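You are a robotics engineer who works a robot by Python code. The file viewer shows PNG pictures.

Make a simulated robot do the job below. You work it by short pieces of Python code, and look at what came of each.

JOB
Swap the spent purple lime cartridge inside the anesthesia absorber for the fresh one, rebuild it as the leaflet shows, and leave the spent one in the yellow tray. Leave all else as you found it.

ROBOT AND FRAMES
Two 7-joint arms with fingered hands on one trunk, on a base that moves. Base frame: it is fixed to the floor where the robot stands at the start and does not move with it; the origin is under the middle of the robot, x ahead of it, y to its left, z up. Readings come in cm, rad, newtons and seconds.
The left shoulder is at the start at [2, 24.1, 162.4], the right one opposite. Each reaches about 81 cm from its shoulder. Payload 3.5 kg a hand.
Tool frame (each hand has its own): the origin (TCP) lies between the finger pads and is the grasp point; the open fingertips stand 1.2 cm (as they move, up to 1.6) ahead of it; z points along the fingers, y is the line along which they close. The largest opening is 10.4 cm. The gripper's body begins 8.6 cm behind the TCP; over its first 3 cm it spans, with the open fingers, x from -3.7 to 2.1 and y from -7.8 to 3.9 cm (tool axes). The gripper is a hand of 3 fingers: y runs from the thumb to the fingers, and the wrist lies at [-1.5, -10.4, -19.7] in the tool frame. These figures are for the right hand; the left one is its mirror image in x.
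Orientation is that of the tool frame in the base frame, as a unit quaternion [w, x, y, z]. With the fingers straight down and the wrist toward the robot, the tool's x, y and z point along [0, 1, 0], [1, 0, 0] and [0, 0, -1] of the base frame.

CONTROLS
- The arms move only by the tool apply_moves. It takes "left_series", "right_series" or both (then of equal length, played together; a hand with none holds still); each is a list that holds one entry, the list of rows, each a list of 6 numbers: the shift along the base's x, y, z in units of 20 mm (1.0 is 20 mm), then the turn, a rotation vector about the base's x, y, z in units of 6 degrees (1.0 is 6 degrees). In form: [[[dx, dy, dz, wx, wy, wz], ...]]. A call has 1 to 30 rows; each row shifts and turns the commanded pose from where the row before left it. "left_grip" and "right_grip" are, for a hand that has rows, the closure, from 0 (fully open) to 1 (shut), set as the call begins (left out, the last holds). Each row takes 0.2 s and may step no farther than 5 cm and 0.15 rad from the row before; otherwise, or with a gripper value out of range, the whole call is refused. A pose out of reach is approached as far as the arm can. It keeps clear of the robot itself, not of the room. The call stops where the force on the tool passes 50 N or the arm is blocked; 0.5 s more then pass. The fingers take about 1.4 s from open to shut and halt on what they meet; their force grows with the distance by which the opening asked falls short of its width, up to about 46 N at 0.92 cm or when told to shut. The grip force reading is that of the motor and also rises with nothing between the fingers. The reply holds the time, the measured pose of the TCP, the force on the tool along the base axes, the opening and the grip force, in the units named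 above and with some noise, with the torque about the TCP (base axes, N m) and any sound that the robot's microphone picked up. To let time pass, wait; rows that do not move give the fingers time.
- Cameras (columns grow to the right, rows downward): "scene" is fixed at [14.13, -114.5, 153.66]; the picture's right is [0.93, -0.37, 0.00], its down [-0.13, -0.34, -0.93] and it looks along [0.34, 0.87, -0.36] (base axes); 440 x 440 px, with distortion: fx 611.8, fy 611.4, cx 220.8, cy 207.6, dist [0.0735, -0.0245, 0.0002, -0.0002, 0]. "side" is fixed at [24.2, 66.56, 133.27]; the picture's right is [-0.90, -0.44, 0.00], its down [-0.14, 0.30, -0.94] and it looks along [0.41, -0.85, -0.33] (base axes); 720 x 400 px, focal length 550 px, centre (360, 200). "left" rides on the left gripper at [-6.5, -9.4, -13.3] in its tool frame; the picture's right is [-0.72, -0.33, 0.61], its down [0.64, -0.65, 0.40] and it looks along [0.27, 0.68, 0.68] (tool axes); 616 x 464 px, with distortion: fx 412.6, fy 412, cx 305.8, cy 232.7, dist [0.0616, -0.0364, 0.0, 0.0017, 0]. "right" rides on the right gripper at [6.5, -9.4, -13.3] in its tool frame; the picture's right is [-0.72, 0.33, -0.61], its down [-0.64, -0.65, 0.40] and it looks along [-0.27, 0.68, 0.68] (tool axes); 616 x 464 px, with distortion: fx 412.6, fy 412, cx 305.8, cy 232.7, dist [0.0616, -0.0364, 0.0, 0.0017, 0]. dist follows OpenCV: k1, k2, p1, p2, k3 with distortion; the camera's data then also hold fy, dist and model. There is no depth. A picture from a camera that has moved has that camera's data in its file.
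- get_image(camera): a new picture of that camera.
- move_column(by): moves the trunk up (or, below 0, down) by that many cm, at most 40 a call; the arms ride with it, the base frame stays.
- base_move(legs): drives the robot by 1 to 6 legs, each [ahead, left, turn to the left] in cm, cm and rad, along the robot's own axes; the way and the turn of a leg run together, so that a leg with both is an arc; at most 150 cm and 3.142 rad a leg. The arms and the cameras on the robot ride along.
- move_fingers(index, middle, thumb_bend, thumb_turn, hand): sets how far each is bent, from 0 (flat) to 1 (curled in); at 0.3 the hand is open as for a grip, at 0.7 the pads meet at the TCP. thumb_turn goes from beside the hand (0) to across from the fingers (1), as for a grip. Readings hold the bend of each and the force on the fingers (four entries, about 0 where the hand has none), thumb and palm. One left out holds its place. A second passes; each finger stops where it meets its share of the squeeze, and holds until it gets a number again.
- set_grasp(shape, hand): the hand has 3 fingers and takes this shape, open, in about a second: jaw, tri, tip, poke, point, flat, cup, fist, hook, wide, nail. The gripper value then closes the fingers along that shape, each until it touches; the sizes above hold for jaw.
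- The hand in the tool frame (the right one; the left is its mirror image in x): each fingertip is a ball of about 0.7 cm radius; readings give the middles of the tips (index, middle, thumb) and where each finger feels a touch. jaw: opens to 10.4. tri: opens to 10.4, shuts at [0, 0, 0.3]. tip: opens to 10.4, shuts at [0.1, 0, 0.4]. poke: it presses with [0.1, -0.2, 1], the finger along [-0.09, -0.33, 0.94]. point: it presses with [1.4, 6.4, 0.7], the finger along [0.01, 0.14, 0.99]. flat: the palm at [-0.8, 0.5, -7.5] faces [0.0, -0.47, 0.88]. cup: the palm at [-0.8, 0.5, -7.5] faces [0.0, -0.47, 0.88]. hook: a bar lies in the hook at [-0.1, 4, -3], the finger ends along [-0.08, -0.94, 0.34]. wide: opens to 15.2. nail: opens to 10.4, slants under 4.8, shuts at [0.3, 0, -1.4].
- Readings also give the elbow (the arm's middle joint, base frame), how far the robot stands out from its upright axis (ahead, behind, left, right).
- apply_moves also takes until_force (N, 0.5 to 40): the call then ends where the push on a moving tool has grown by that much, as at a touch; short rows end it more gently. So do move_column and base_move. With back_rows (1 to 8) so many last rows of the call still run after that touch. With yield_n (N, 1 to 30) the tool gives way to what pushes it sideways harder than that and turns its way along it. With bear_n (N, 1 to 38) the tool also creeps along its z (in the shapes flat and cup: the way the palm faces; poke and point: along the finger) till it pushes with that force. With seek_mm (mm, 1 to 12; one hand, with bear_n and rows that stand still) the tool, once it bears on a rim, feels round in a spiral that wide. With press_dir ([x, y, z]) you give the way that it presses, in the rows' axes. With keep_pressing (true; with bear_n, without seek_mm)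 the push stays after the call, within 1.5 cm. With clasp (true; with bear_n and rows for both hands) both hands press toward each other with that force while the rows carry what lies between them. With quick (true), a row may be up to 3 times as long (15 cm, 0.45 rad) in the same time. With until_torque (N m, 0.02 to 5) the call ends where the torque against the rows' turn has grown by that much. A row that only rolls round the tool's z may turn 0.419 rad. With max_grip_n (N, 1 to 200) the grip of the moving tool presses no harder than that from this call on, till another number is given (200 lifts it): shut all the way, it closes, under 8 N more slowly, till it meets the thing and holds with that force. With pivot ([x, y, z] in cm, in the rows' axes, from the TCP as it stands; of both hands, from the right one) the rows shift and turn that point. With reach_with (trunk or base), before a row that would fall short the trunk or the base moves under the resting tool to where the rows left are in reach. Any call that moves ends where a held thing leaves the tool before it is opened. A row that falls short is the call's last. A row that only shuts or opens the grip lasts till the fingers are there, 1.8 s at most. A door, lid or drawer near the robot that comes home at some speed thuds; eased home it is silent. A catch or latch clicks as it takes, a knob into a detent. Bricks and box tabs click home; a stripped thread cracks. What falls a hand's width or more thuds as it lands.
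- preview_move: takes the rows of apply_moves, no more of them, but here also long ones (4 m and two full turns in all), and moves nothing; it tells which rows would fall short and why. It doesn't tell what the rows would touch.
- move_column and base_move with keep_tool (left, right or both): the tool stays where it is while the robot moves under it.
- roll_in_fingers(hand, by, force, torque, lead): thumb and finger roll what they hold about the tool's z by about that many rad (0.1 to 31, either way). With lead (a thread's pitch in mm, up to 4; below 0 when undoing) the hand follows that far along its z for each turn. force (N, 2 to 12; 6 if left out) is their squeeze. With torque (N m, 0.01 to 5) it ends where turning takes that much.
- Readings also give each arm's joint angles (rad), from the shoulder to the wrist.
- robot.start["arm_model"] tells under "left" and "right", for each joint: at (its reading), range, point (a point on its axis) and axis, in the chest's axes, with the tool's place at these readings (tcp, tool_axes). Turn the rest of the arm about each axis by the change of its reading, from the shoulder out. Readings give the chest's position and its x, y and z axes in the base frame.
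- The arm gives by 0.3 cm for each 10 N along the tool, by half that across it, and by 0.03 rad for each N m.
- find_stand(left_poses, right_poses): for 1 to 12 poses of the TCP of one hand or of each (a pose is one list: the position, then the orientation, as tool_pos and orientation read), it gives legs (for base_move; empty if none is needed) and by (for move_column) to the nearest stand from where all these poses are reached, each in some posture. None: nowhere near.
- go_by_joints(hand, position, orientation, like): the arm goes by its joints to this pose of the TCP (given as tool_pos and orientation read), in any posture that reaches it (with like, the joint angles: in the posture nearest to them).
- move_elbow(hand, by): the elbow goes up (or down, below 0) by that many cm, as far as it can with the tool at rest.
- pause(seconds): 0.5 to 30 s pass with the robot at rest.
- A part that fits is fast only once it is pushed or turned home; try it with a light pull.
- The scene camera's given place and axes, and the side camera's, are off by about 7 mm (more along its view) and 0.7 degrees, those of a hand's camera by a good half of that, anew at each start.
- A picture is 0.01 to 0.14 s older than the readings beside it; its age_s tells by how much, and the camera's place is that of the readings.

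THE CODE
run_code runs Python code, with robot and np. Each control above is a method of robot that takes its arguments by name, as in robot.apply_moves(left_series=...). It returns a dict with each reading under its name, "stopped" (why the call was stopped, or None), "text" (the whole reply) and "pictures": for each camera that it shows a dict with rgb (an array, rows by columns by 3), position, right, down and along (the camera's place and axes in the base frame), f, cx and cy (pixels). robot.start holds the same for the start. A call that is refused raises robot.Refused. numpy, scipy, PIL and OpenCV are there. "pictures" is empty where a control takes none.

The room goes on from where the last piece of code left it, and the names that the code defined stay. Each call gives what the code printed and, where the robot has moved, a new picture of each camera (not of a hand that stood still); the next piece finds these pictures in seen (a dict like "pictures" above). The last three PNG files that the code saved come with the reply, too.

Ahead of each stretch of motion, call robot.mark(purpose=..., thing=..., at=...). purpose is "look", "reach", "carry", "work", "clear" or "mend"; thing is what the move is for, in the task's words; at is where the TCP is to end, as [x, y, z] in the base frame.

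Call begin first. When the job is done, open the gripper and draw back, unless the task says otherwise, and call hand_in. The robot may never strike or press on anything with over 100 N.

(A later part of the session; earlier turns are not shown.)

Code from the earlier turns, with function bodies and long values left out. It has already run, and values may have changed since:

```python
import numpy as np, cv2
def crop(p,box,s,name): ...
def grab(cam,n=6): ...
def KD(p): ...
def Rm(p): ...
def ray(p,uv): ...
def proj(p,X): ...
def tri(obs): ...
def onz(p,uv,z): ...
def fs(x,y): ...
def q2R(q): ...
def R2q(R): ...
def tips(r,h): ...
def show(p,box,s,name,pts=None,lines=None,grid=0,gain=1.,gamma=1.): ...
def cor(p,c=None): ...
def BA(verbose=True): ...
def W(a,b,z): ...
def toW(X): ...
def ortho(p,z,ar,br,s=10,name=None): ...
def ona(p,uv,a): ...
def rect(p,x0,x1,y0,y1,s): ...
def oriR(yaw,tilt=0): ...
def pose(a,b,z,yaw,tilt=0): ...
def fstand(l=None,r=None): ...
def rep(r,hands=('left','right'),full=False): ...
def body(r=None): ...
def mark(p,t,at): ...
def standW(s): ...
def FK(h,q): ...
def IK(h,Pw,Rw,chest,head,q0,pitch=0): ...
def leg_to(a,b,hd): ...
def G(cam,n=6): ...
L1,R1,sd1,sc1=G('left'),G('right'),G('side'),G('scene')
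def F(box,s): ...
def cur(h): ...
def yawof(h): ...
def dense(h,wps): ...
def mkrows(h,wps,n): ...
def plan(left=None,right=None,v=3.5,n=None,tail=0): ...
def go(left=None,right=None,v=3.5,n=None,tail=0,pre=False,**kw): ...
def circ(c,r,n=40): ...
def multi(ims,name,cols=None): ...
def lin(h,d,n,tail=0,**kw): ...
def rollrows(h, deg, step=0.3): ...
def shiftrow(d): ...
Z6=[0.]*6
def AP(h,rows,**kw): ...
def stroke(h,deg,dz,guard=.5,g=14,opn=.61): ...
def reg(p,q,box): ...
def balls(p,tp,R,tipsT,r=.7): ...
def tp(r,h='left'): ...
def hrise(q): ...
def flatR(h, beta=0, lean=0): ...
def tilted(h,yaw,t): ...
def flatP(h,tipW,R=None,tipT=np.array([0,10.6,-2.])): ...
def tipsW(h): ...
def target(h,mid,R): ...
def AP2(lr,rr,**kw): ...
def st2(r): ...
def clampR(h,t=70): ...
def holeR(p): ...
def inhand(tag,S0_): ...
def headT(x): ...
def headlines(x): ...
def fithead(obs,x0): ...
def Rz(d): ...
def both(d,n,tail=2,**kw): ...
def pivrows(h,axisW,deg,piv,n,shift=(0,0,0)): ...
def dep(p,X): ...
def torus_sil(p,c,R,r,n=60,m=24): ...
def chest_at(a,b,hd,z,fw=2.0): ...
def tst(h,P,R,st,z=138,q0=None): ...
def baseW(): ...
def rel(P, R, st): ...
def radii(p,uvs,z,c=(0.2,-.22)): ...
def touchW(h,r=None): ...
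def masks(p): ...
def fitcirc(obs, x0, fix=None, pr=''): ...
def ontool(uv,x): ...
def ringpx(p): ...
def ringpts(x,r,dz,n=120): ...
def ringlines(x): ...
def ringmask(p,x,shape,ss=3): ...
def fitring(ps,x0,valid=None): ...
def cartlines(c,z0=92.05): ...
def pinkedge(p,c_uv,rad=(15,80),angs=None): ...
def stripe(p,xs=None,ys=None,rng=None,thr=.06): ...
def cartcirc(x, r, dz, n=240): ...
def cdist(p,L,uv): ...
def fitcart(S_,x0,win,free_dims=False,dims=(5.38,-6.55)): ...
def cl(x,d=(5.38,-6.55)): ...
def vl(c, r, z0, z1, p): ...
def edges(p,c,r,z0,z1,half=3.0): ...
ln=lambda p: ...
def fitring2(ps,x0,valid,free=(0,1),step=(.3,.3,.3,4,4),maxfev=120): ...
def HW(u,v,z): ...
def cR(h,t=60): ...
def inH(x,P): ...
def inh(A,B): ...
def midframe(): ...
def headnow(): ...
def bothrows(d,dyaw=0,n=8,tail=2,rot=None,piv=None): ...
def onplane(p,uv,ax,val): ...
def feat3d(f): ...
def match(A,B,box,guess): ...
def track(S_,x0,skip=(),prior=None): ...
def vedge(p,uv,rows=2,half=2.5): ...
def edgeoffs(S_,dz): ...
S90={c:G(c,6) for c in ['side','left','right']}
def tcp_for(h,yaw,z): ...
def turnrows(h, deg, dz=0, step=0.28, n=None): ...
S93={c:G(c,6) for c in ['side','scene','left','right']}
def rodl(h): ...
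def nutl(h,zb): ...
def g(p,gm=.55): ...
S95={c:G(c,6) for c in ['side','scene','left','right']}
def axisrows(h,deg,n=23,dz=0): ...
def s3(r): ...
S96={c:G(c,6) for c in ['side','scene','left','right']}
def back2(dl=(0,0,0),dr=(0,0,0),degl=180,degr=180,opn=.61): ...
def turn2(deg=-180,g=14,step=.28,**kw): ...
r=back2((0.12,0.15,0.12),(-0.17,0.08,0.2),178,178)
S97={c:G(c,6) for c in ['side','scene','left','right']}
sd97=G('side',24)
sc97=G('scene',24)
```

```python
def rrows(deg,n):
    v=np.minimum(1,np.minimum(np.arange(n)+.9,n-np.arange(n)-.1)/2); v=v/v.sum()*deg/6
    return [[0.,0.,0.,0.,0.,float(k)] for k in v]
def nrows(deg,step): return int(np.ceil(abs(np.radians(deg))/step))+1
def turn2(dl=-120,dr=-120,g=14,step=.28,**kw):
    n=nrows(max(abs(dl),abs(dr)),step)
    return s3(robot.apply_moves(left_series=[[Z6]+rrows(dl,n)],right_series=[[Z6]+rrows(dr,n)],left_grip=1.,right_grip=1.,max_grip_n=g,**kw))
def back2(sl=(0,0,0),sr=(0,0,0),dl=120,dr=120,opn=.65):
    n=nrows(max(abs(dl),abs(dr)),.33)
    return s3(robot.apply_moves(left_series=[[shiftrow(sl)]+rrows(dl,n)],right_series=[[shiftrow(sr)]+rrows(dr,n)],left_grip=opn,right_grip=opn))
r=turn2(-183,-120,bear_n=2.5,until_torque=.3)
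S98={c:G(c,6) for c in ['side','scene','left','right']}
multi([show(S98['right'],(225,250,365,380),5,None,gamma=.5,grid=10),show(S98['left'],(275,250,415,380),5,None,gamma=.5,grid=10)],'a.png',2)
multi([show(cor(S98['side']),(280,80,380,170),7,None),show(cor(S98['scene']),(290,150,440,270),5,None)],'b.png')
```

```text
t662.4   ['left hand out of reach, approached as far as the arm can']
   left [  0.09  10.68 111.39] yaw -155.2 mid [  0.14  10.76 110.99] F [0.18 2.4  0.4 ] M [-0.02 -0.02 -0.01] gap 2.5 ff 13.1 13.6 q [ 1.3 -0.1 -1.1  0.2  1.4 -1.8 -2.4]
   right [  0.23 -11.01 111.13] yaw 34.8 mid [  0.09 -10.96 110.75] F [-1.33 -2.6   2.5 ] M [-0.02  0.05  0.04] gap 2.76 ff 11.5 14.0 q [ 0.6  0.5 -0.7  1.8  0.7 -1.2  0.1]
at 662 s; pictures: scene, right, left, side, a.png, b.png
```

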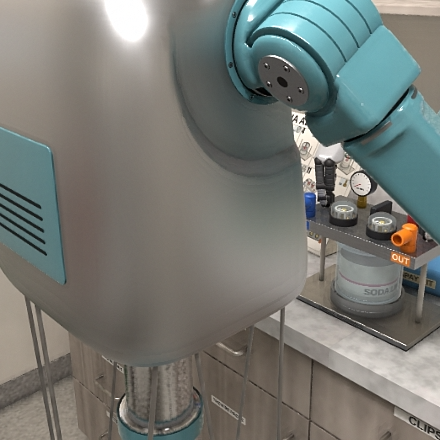

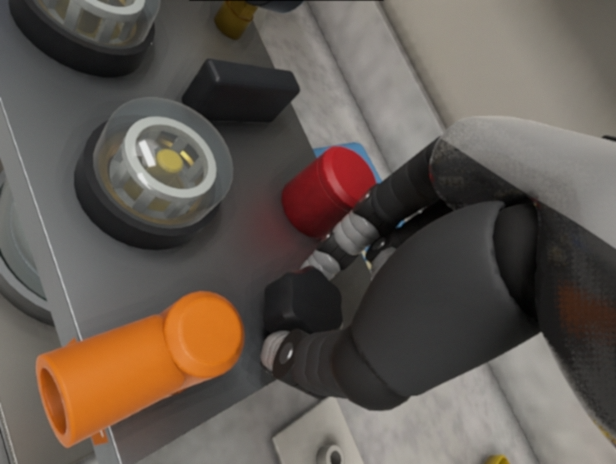

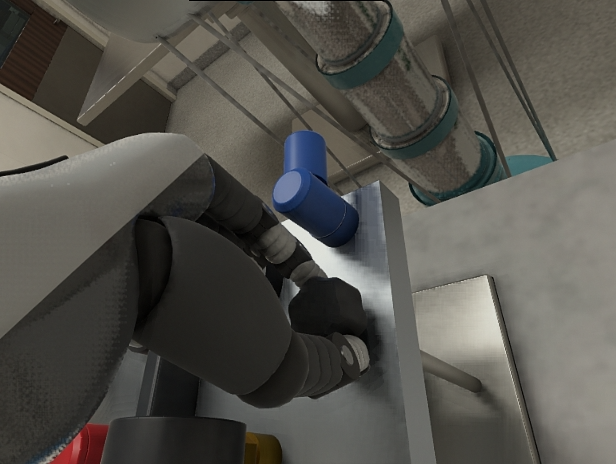

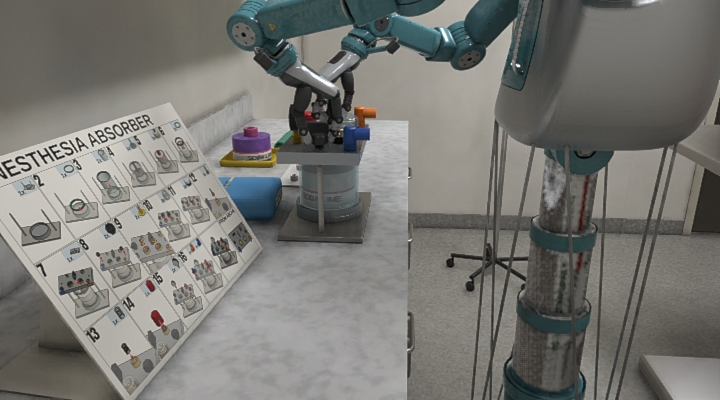

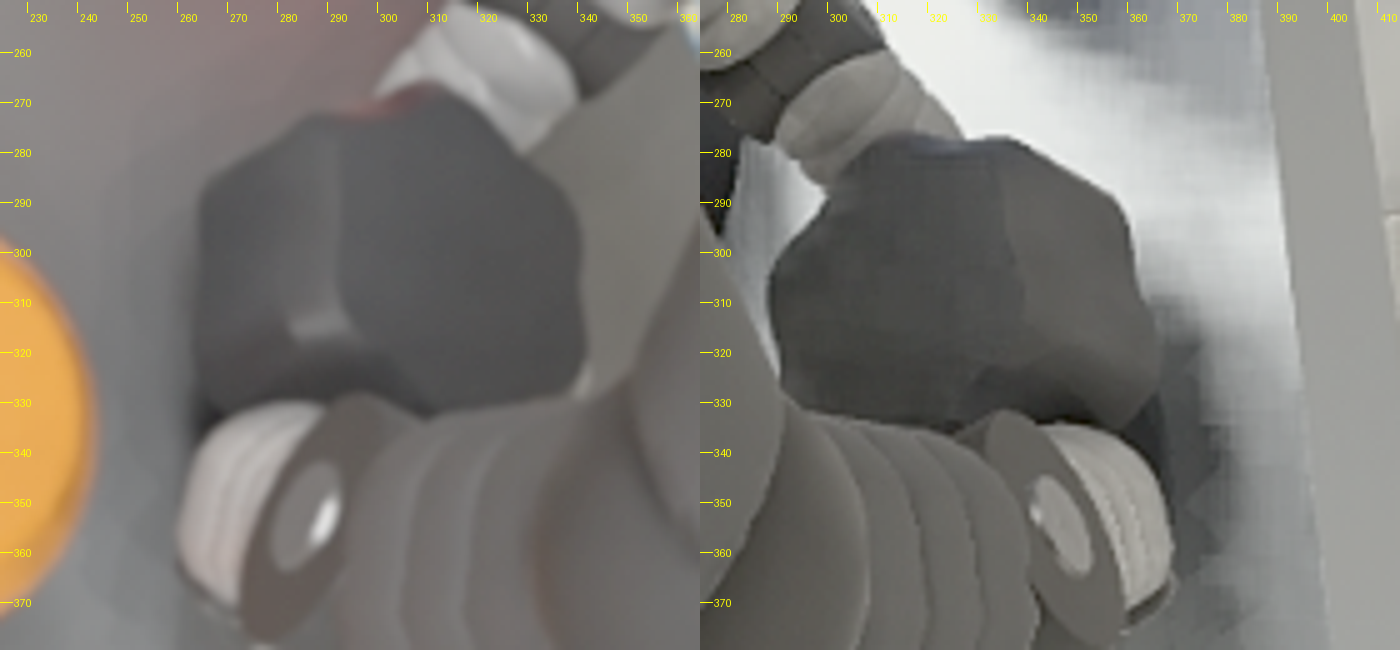

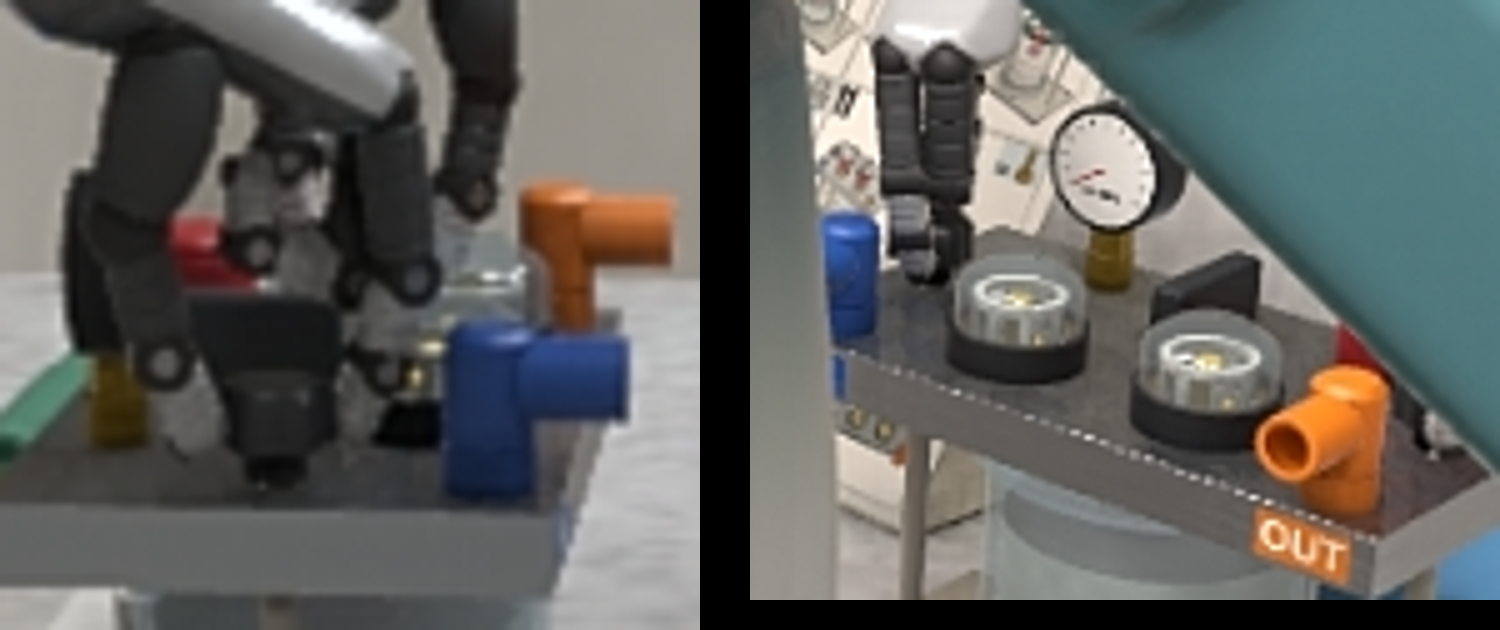

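```python
r=back2((0.03,-0.03,0.0),(-0.07,0.03,0.2),dl=120,dr=120)
S99={c:G(c,6) for c in ['side','scene','left','right']}
print('nutR',reg(S97['scene'],S99['scene'],(418,218,440,244)))
if not r.get('heard') and not r['stopped']:
    r=turn2(-118,-120,until_torque=.3)
S100={c:G(c,6) for c in ['side','scene','left','right']}
multi([show(S99['right'],(225,250,365,380),5,None,gamma=.5,grid=10),show(S99['left'],(275,250,415,380),5,None,gamma=.5,grid=10)],'a.png',2)
multi([show(S_,(304,122,334,158),12,None,gamma=.6,grid=4) for S_ in (sd97,S99['side'],S100['side'],sd1)]+[show(S_,(410,214,440,250),12,None,gamma=.6,grid=4) for S_ in (S95['scene'],sc97,S99['scene'],sc1)],'b.png',4)
```

```text
t664.9   []
   left [  0.26  10.49 111.31] yaw -35.3 mid [  0.24  10.51 110.95] F [ 0.69 -0.16  0.4 ] M [-0.02  0.01  0.04] gap 3.57 ff 0.0 0.0 q [ 0.7  0.5 -0.9  1.8  0.6 -1.2  0.3]
   right [  0.1  -11.   111.28] yaw 155.0 mid [  0.11 -11.   110.92] F [-0.37  0.14 -0.3 ] M [-0.04 -0.    0.  ] gap 3.69 ff 0.1 0.1 q [ 1.2  0.1 -1.   0.5  1.4 -1.9 -2.3]
nutR [0.26 0.31]
t668.0   []
   left [  0.01  10.68 111.3 ] yaw -153.7 mid [  0.05  10.84 110.95] F [-3.57  0.2   0.3 ] M [-0.03  0.03  0.01] gap 2.43 ff 15.3 12.3 q [ 1.3 -0.1 -1.1  0.2  1.5 -1.8 -2.3]
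   right [  0.03 -10.89 111.27] yaw 35.0 mid [  0.03 -10.91 111.06] F [-1.   -2.29  0.9 ] M [-0.01 -0.01  0.03] gap 2.91 ff 10.6 12.7 q [ 0.6  0.6 -0.7  1.8  0.7 -1.2  0.2]
at 668 s; pictures: scene, side, a.png, b.png
```

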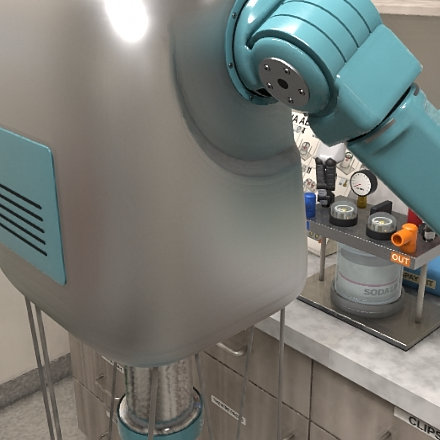

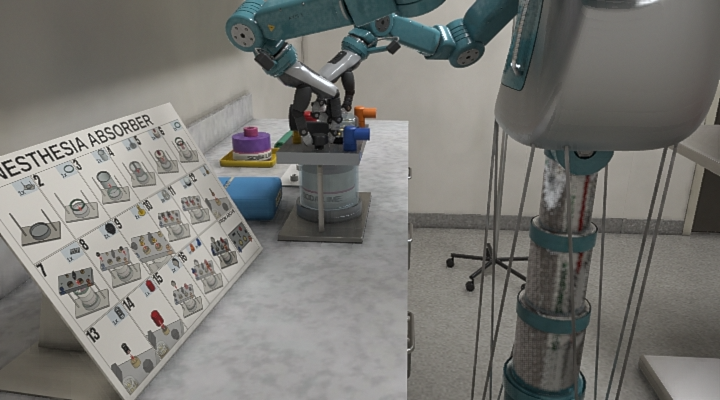

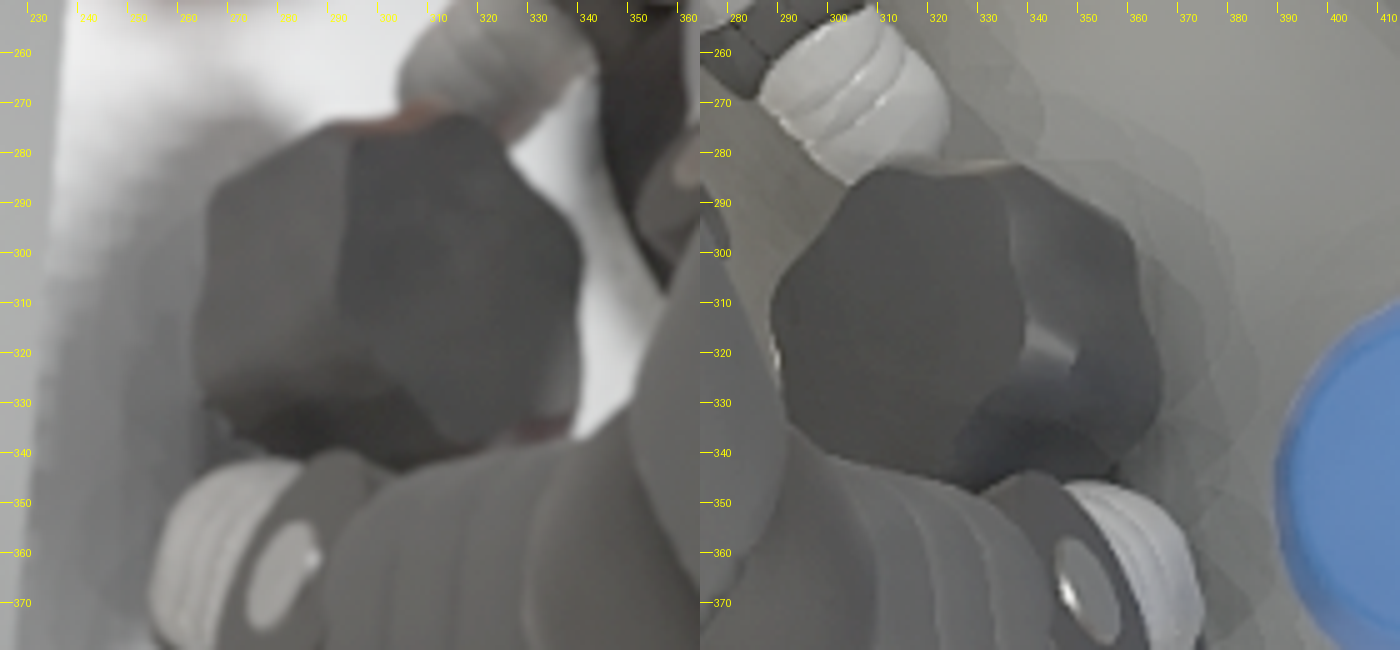

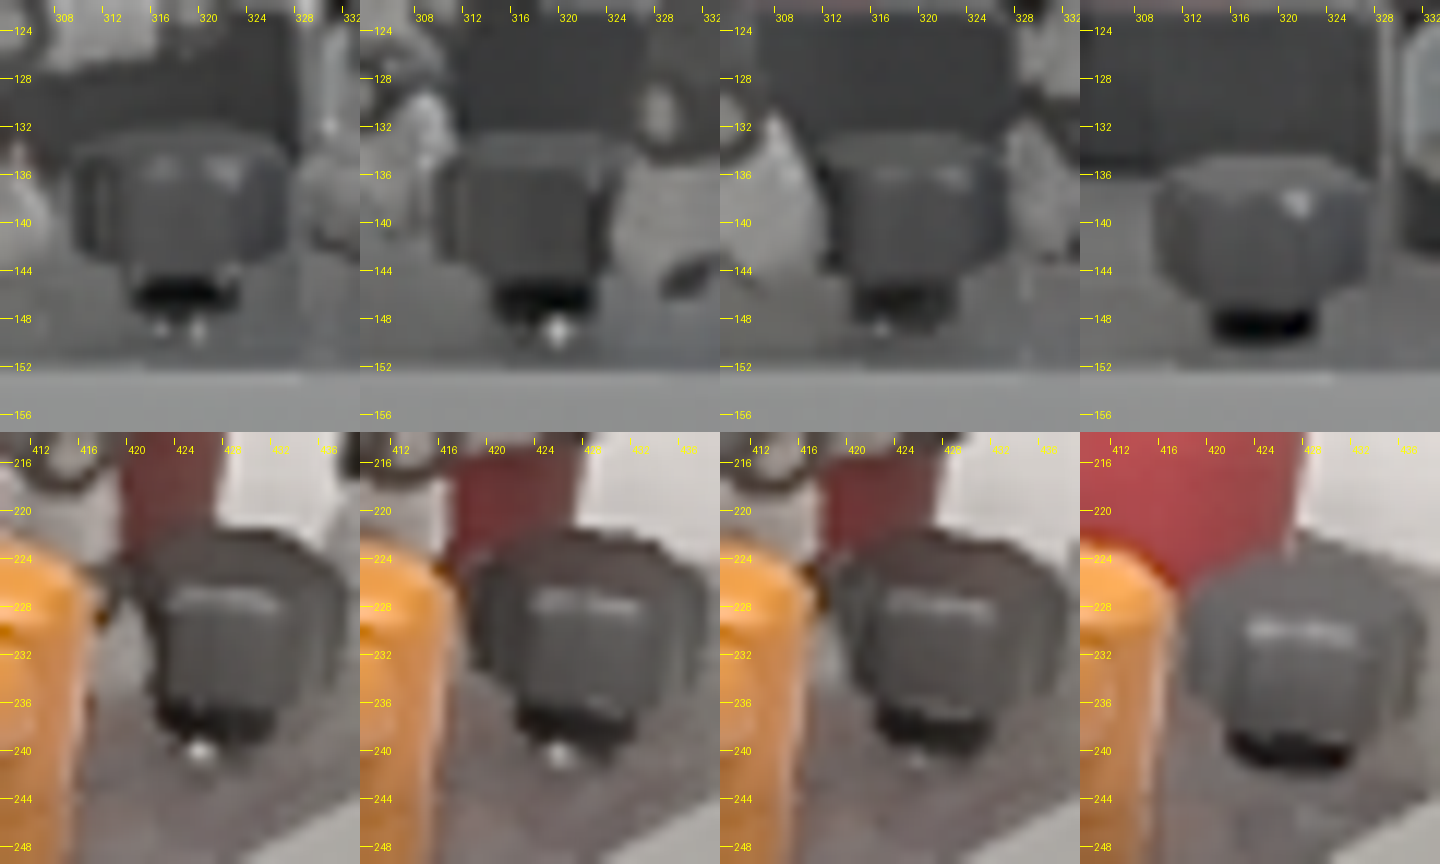

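```python
def cycle(n,dz=-0.03,guard=.25):
    for i in range(n):
        r=back2((0,0,dz),(0,0,dz))
        if r.get('heard') or r['stopped']: return r
        r=turn2(until_torque=guard)
        if r.get('heard') or r['stopped']: return r
    return r
r=cycle(4)
S101={c:G(c,8) for c in ['side','scene','left','right']}
multi([show(S101['right'],(225,250,365,380),5,None,gamma=.5,grid=10),show(S101['left'],(275,250,415,380),5,None,gamma=.5,grid=10)],'a.png',2)
multi([show(S_,(304,122,334,158),12,None,gamma=.6,grid=4) for S_ in (S100['side'],S101['side'],sd1)],'b.png',4)
```

```text
t671.4   []
   left [  0.29  10.47 111.28] yaw -33.4 mid [  0.31  10.49 110.96] F [ 0.29  0.21 -0.5 ] M [-0.02 -0.   -0.02] gap 3.48 ff 0.0 0.1 q [ 0.8  0.5 -1.   1.8  0.6 -1.2  0.4]
   right [  0.05 -10.9  111.26] yaw 155.0 mid [  0.11 -10.88 110.94] F [ 0.24 -0.2  -0.2 ] M [-0.02  0.05 -0.01] gap 3.86 ff 0.1 0.0 q [ 1.2  0.1 -1.1  0.5  1.5 -1.9 -2.3]
t674.7   []
   left [  0.07  10.5  111.24] yaw -153.3 mid [  0.16  10.64 110.88] F [-2.57  1.11  0.5 ] M [0.   0.03 0.07] gap 2.52 ff 14.3 12.4 q [ 1.3 -0.1 -1.2  0.3  1.6 -1.8 -2.3]
   right [  0.15 -11.   111.25] yaw 35.1 mid [  0.18 -11.03 110.94] F [0.61 0.19 0.3 ] M [ 0.02 -0.02  0.06] gap 2.8 ff 12.6 11.9 q [ 0.6  0.6 -0.8  1.8  0.7 -1.2  0.2]
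t677.8   []
   left [  0.26  10.49 111.14] yaw -33.4 mid [  0.24  10.43 110.79] F [-0.2  -0.24  0.  ] M [-0.04  0.01  0.  ] gap 3.55 ff 0.1 0.0 q [ 0.8  0.5 -1.1  1.8  0.6 -1.1  0.5]
   right [  0.1  -11.   111.27] yaw 155.0 mid [  0.08 -11.03 110.93] F [ 0.57  0.64 -0.7 ] M [-0.   -0.01 -0.04] gap 3.75 ff 0.0 0.0 q [ 1.2  0.1 -1.1  0.5  1.5 -1.9 -2.3]
t681.1   []
   left [  0.06  10.44 111.08] yaw -153.1 mid [  0.08  10.62 110.7 ] F [-1.19  1.64  0.5 ] M [-0.02  0.05  0.07] gap 2.31 ff 14.1 13.6 q [ 1.3 -0.1 -1.2  0.2  1.6 -1.8 -2.3]
   right [  0.16 -11.01 111.25] yaw 35.2 mid [  0.08 -10.96 110.89] F [ 2.02 -0.03 -0.3 ] M [0.01 0.01 0.01] gap 2.75 ff 12.8 12.0 q [ 0.6  0.6 -0.8  1.8  0.7 -1.2  0.2]
t684.3   []
   left [  0.26  10.53 111.31] yaw -33.2 mid [  0.3   10.53 110.96] F [-0.25  0.74  0.7 ] M [0.01 0.01 0.01] gap 3.79 ff 0.0 0.0 q [ 0.8  0.6 -1.1  1.8  0.7 -1.1  0.5]
   right [  0.1  -11.03 111.22] yaw 155.1 mid [  0.19 -11.03 110.88] F [ 1.   -0.18 -0.8 ] M [-0.02  0.02  0.01] gap 3.72 ff 0.1 0.0 q [ 1.2  0.1 -1.1  0.5  1.5 -1.9 -2.3]
t687.7   []
   left [  0.1   10.53 111.21] yaw -153.3 mid [  0.12  10.69 110.87] F [-3.54  3.31  0.1 ] M [-0.02  0.06  0.05] gap 2.47 ff 14.4 13.4 q [ 1.3 -0.1 -1.3  0.2  1.6 -1.8 -2.3]
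   right [  0.06 -10.97 111.27] yaw 35.0 mid [ -0.   -11.   110.93] F [ 1.21 -2.4  -0.2 ] M [-0.04  0.01  0.01] gap 2.76 ff 11.7 11.9 q [ 0.6  0.6 -0.8  1.8  0.7 -1.2  0.2]
t691.4   []
   left [  0.21  10.49 111.14] yaw -33.4 mid [  0.16  10.52 110.78] F [-0.05 -0.41 -0.1 ] M [ 0.01 -0.01 -0.03] gap 3.49 ff 0.0 0.0 q [ 0.8  0.6 -1.1  1.8  0.7 -1.1  0.5]
   right [  0.11 -10.92 111.16] yaw 155.1 mid [  0.18 -10.88 110.81] F [-1.23  0.15  0.7 ] M [-0.06  0.02  0.01] gap 3.66 ff 0.0 0.0 q [ 1.2  0.1 -1.1  0.5  1.5 -1.9 -2.3]
t694.6   []
   left [  0.14  10.6  111.17] yaw -153.3 mid [  0.1   10.76 110.86] F [-2.44  2.02 -0.4 ] M [0.01 0.06 0.01] gap 2.47 ff 14.3 13.1 q [ 1.3 -0.1 -1.3  0.2  1.7 -1.8 -2.3]
   right [  0.16 -11.13 111.27] yaw 35.1 mid [  0.12 -11.1  110.94] F [ 2.95 -1.25  0.1 ] M [-0.02 -0.02  0.01] gap 2.57 ff 13.2 12.4 q [ 0.7  0.6 -0.8  1.8  0.7 -1.1  0.2]
at 695 s; pictures: scene, right, side, a.png, b.png
```

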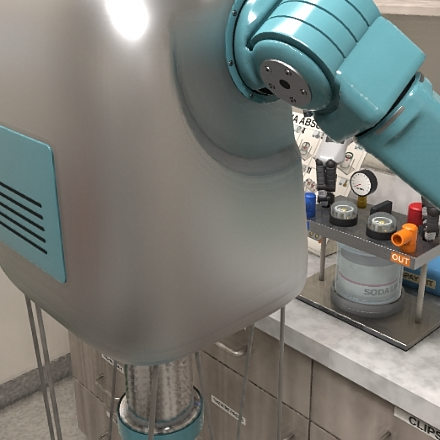

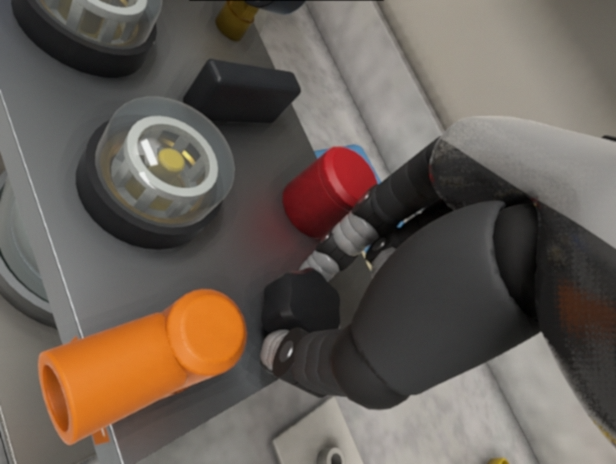

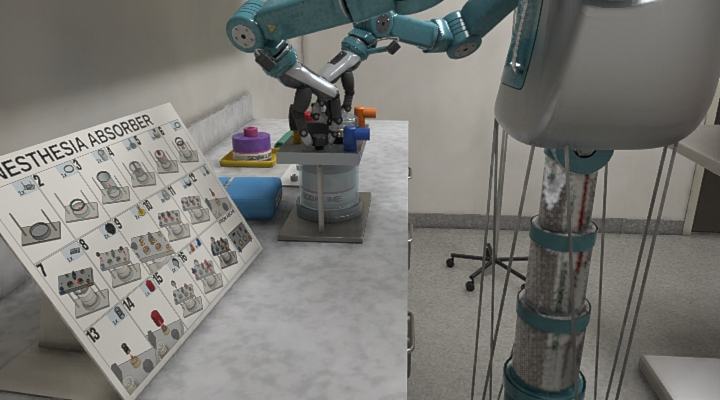

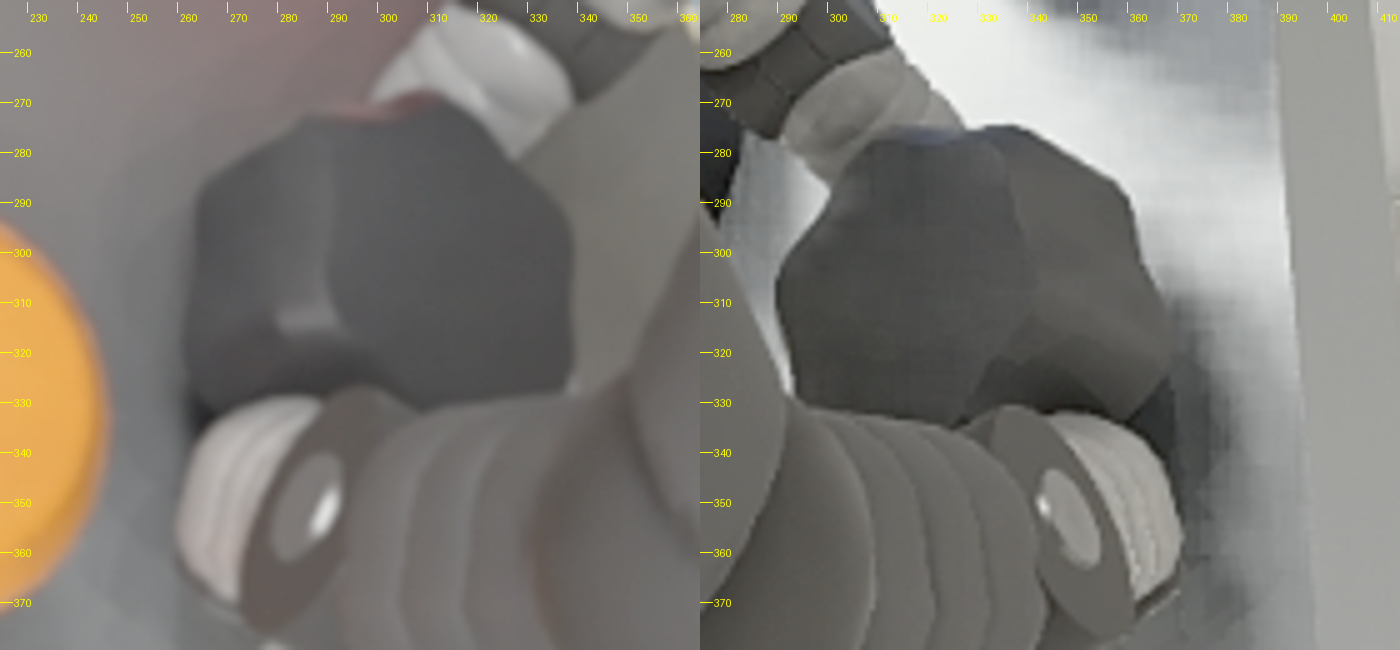

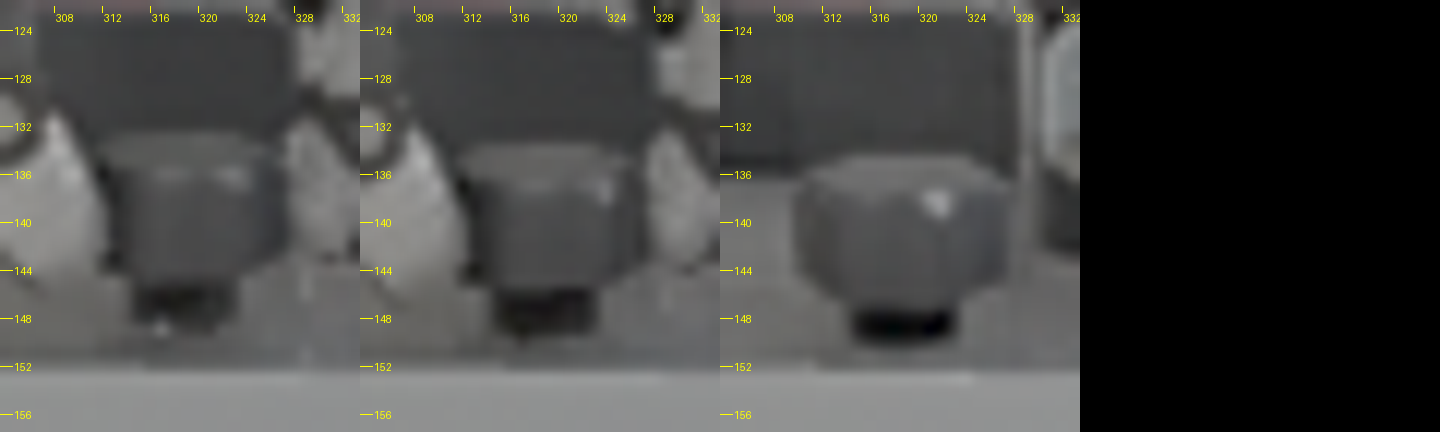

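```python
def cycle(n,sl,sr,guard=.25):
    for i in range(n):
        r=back2(sl,sr)
        if r.get('heard') or r['stopped']: return r
        r=turn2(until_torque=guard)
        if r.get('heard') or r['stopped']: return r
    return r
r=cycle(4,(0.01,-0.01,-0.04),(-0.01,0.01,-0.055))
S102={c:G(c,8) for c in ['side','scene','left','right']}
multi([show(S102['right'],(225,250,365,380),5,None,gamma=.5,grid=10),show(S102['left'],(275,250,415,380),5,None,gamma=.5,grid=10)],'a.png',2)
multi([show(S_,(304,122,334,158),12,None,gamma=.6,grid=4) for S_ in (S101['side'],S102['side'],sd1)]+[show(S_,(410,214,440,250),12,None,gamma=.6,grid=4) for S_ in (S101['scene'],S102['scene'],sc1)],'b.png',3)
```

```text
t697.9   []
   left [  0.17  10.44 111.06] yaw -33.2 mid [  0.07  10.5  110.71] F [0.39 0.17 0.8 ] M [0.   0.01 0.03] gap 3.63 ff 0.0 0.0 q [ 0.9  0.6 -1.2  1.8  0.7 -1.1  0.6]
   right [  0.06 -10.95 111.13] yaw 155.2 mid [  0.1  -10.97 110.73] F [-0.09  0.04  0.1 ] M [-0.01 -0.02  0.01] gap 3.59 ff 0.0 0.0 q [ 1.2  0.1 -1.1  0.5  1.5 -1.9 -2.3]
t701.6   []
   left [  0.14  10.68 111.1 ] yaw -153.3 mid [  0.1   10.69 110.8 ] F [-4.86  2.96  0.  ] M [ 0.03  0.02 -0.02] gap 2.39 ff 14.4 12.4 q [ 1.3 -0.2 -1.4  0.1  1.7 -1.8 -2.4]
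   right [  0.09 -10.96 111.15] yaw 35.0 mid [  0.04 -10.93 110.83] F [ 2.  -1.2  0.1] M [ 0.   -0.02  0.05] gap 2.44 ff 12.8 11.7 q [ 0.7  0.6 -0.9  1.8  0.8 -1.1  0.3]
t705.8   []
   left [  0.23  10.4  111.05] yaw -33.4 mid [  0.11  10.45 110.64] F [ 0.01 -1.08 -1.  ] M [ 0.02  0.   -0.04] gap 3.52 ff 0.0 0.0 q [ 0.9  0.6 -1.2  1.8  0.7 -1.1  0.6]
   right [ -0.08 -11.01 111.14] yaw 155.0 mid [ -0.02 -11.04 110.81] F [ 0.14  0.37 -0.4 ] M [ 0.02 -0.02 -0.01] gap 3.51 ff 0.0 0.1 q [ 1.2  0.1 -1.2  0.5  1.5 -1.9 -2.3]
t709.1   []
   left [  0.1   10.58 111.11] yaw -153.4 mid [  0.12  10.71 110.75] F [-1.88  0.41 -0.3 ] M [-0.02  0.02  0.04] gap 2.4 ff 15.4 13.6 q [ 1.3 -0.1 -1.3  0.2  1.6 -1.8 -2.4]
   right [  0.16 -10.78 111.09] yaw 35.2 mid [  0.14 -10.86 110.71] F [ 1.27  1.33 -0.3 ] M [ 0.07 -0.02  0.04] gap 2.31 ff 14.1 12.9 q [ 0.7  0.6 -0.9  1.8  0.8 -1.1  0.3]
t712.4   []
   left [  0.12  10.59 110.88] yaw -33.1 mid [  0.09  10.62 110.51] F [-0.21  0.83  0.2 ] M [-0.03 -0.01  0.02] gap 3.73 ff 0.0 0.0 q [ 0.9  0.6 -1.3  1.8  0.7 -1.1  0.6]
   right [  0.18 -11.01 111.02] yaw 155.3 mid [  0.16 -11.03 110.68] F [-0.48 -0.67 -0.5 ] M [-0.04 -0.    0.  ] gap 3.71 ff 0.0 0.0 q [ 1.2  0.1 -1.2  0.5  1.6 -1.9 -2.3]
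t715.7   []
   left [  0.11  10.6  110.96] yaw -153.3 mid [  0.15  10.7  110.61] F [-2.72  2.13 -1.7 ] M [0.   0.06 0.03] gap 2.6 ff 13.4 12.8 q [ 1.3 -0.1 -1.4  0.2  1.8 -1.8 -2.4]
   right [  0.21 -11.01 111.  ] yaw 35.3 mid [  0.21 -11.02 110.6 ] F [-0.58 -2.88  0.2 ] M [0.01 0.01 0.02] gap 2.62 ff 11.7 13.7 q [ 0.7  0.7 -1.   1.8  0.8 -1.1  0.3]
t718.9   []
   left [  0.27  10.52 111.04] yaw -33.1 mid [  0.25  10.54 110.64] F [0.38 0.71 0.4 ] M [0.02 0.02 0.  ] gap 3.56 ff 0.0 0.1 q [ 1.   0.6 -1.3  1.8  0.7 -1.   0.6]
   right [  0.15 -11.01 111.05] yaw 155.4 mid [  0.14 -11.05 110.68] F [-0.24 -0.34  0.6 ] M [0.   0.03 0.03] gap 3.65 ff 0.0 0.0 q [ 1.2  0.1 -1.2  0.5  1.6 -1.9 -2.3]
t722.3   []
   left [  0.01  10.62 110.88] yaw -153.0 mid [  0.03  10.8  110.58] F [-4.63  1.9  -0.8 ] M [-0.03  0.03  0.07] gap 2.53 ff 14.8 11.8 q [ 1.3 -0.2 -1.4  0.1  1.8 -1.8 -2.4]
   right [  0.21 -11.05 111.02] yaw 35.0 mid [  0.23 -11.06 110.64] F [ 1.47 -1.75 -0.6 ] M [0.02 0.02 0.  ] gap 2.51 ff 12.7 12.6 q [ 0.8  0.7 -1.   1.8  0.8 -1.1  0.3]
at 722 s; pictures: scene, side, a.png, b.png
```

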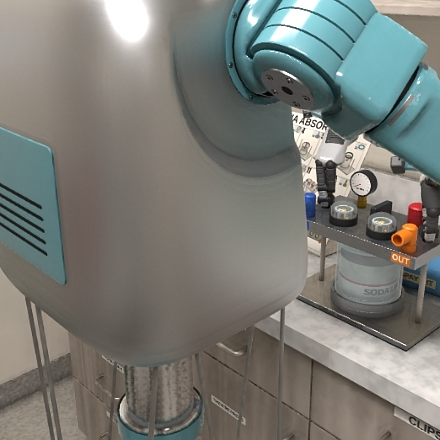

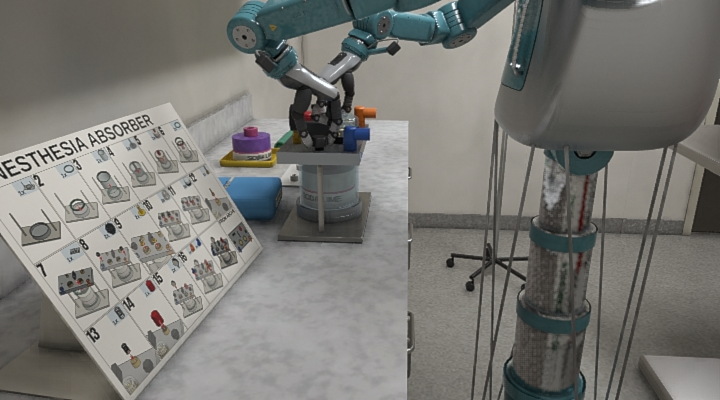

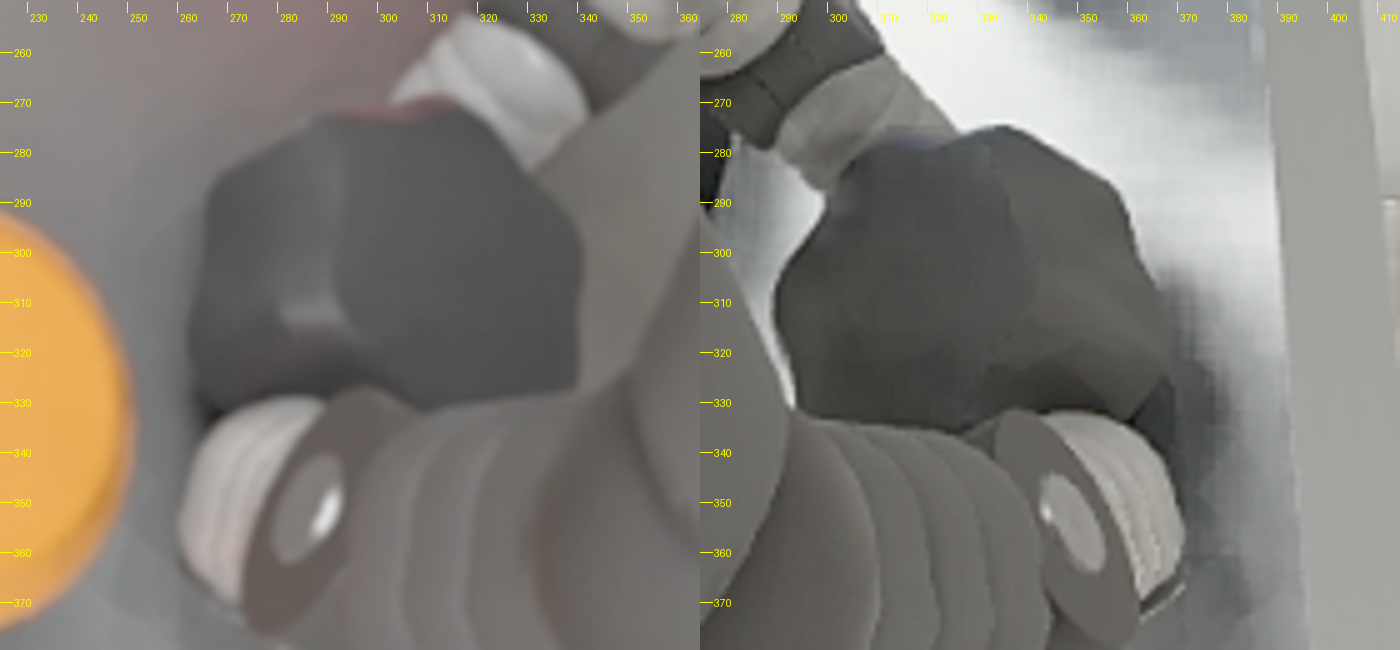

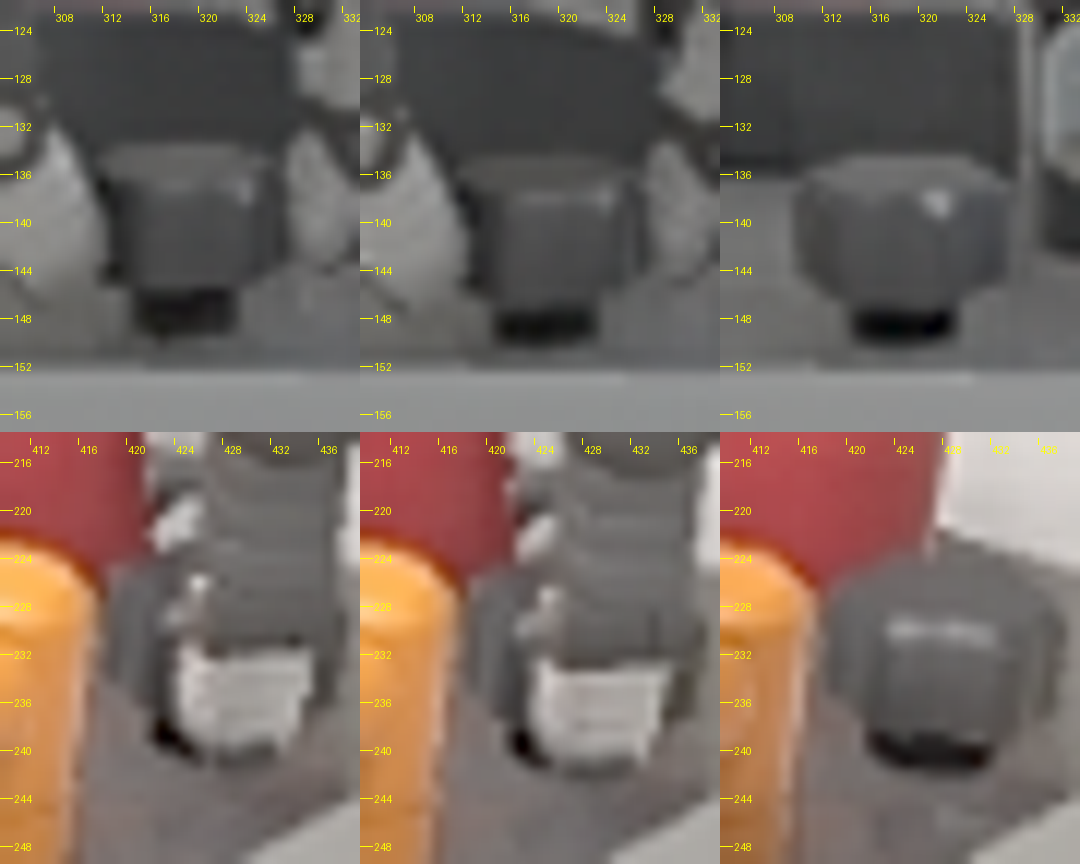

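```python
r=back2((0.0,0,0.02),(-0.02,0.0,-0.03))
if not r.get('heard'): r=turn2(g=18,step=.2,until_torque=.2)
S103={c:G(c,8) for c in ['side','scene','left','right']}
multi([show(S103['right'],(225,250,365,380),5,None,gamma=.5,grid=10),show(S103['left'],(275,250,415,380),5,None,gamma=.5,grid=10)],'a.png',2)
```

```text
t725.9   []
   left [  0.15  10.5  110.87] yaw -33.2 mid [  0.12  10.5  110.53] F [-0.7  -0.16 -0.2 ] M [0.03 0.03 0.01] gap 3.58 ff 0.0 0.0 q [ 1.   0.6 -1.3  1.8  0.7 -1.   0.6]
   right [ -0.05 -10.93 110.85] yaw 155.3 mid [ -0.05 -10.95 110.47] F [-0.23 -0.88  0.5 ] M [-0.02  0.01  0.02] gap 3.62 ff 0.0 0.0 q [ 1.2  0.1 -1.2  0.5  1.6 -1.9 -2.3]
t730.4 stopped in row 13 (left hand): the torque grew by the amount asked; the commanded pose is now the measured one  []
   left [  0.08  10.48 110.9 ] yaw -150.5 mid [  0.09  10.64 110.56] F [-0.78  2.13  0.4 ] M [0.01 0.03 0.22] gap 2.44 ff 17.5 18.0 q [ 1.3 -0.  -1.3  0.3  1.8 -1.8 -2.2]
   right [  0.1  -10.91 110.8 ] yaw 38.1 mid [  0.08 -11.01 110.49] F [ 1.41  0.31 -0.1 ] M [-0.01  0.    0.13] gap 2.33 ff 18.0 17.2 q [ 0.8  0.7 -1.1  1.8  0.8 -1.   0.3]
at 730 s; pictures: scene, right, side, a.png
```

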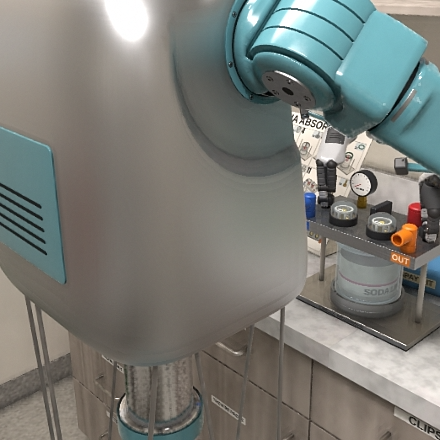

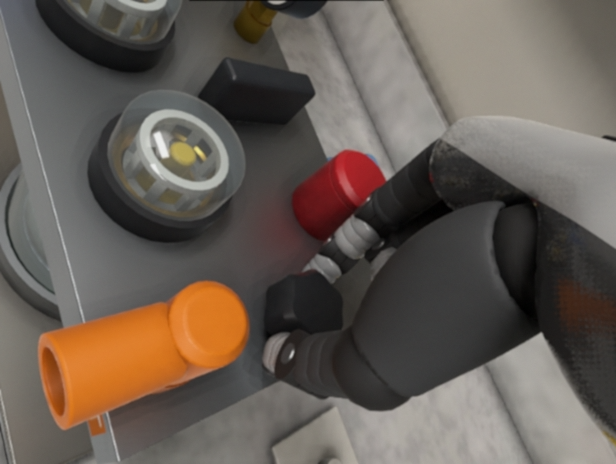

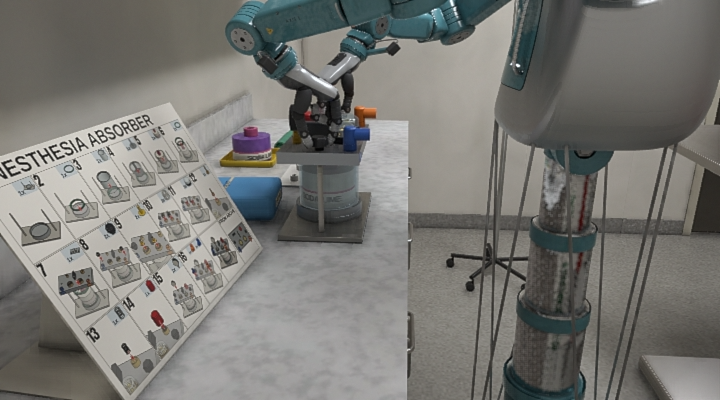

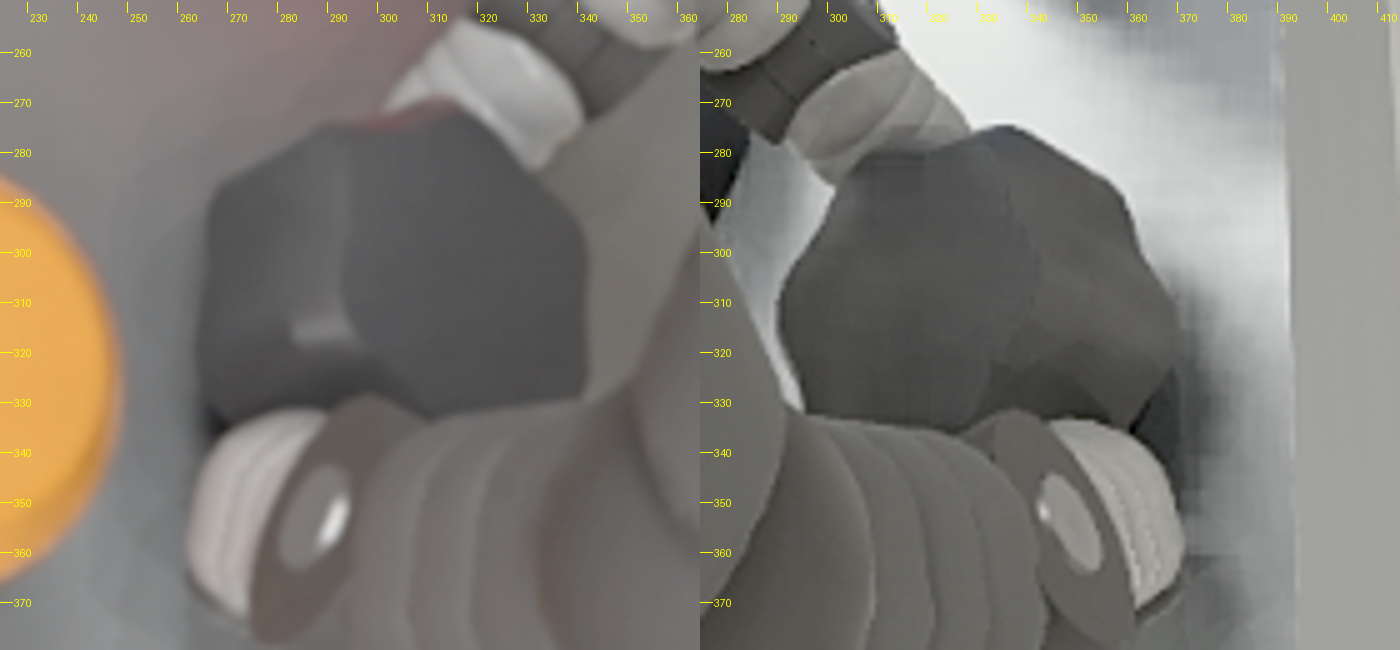

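```python
r=back2((0.0,0.08,0.05),(0.05,-0.03,0.12),dl=80,dr=66)
S104={c:G(c,8) for c in ['side','scene','left','right']}
if not r.get('heard'):
    n=11
    r=s3(robot.apply_moves(left_series=[[Z6]*2+rrows(-50,n)],right_series=[[Z6]*2+rrows(-75,n)],left_grip=1.,right_grip=1.,max_grip_n=28,until_torque=.35))
S105={c:G(c,8) for c in ['side','scene','left','right']}
multi([show(S_[h],(225,250,365,380) if h=='right' else (275,250,415,380),4,None,gamma=.5,grid=10) for S_ in (S104,S105) for h in ('right','left')],'a.png',2)
```

```text
t732.2   []
   left [  0.11  10.45 110.9 ] yaw -70.3 mid [  0.05  10.54 110.58] F [-0.32  0.55  0.8 ] M [-0.   -0.03  0.01] gap 3.78 ff 0.1 0.1 q [ 1.   0.6 -1.3  1.5  1.4 -0.9 -0.4]
   right [  0.16 -10.87 110.97] yaw 104.1 mid [  0.15 -10.85 110.63] F [-0.03 -0.63  0.  ] M [-0.01 -0.03  0.  ] gap 3.62 ff 0.0 0.1 q [ 1.   0.5 -1.1  1.2  1.7 -1.4 -1.3]
t738.6   []
   left [  0.08  10.5  110.93] yaw -119.9 mid [  0.08  10.65 110.55] F [-1.97  0.44  0.7 ] M [-0.02  0.02  0.33] gap 2.22 ff 28.1 27.4 q [ 1.1  0.3 -1.2  1.   1.8 -1.4 -1.6]
   right [  0.33 -10.91 110.94] yaw 29.8 mid [  0.14 -11.05 110.57] F [ 0.31 -0.87  0.4 ] M [-0.01  0.01  0.37] gap 2.21 ff 29.7 30.3 q [ 0.8  0.7 -1.1  1.8  0.7 -1.1  0.5]
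at 739 s; pictures: scene, right, left, side, a.png
```

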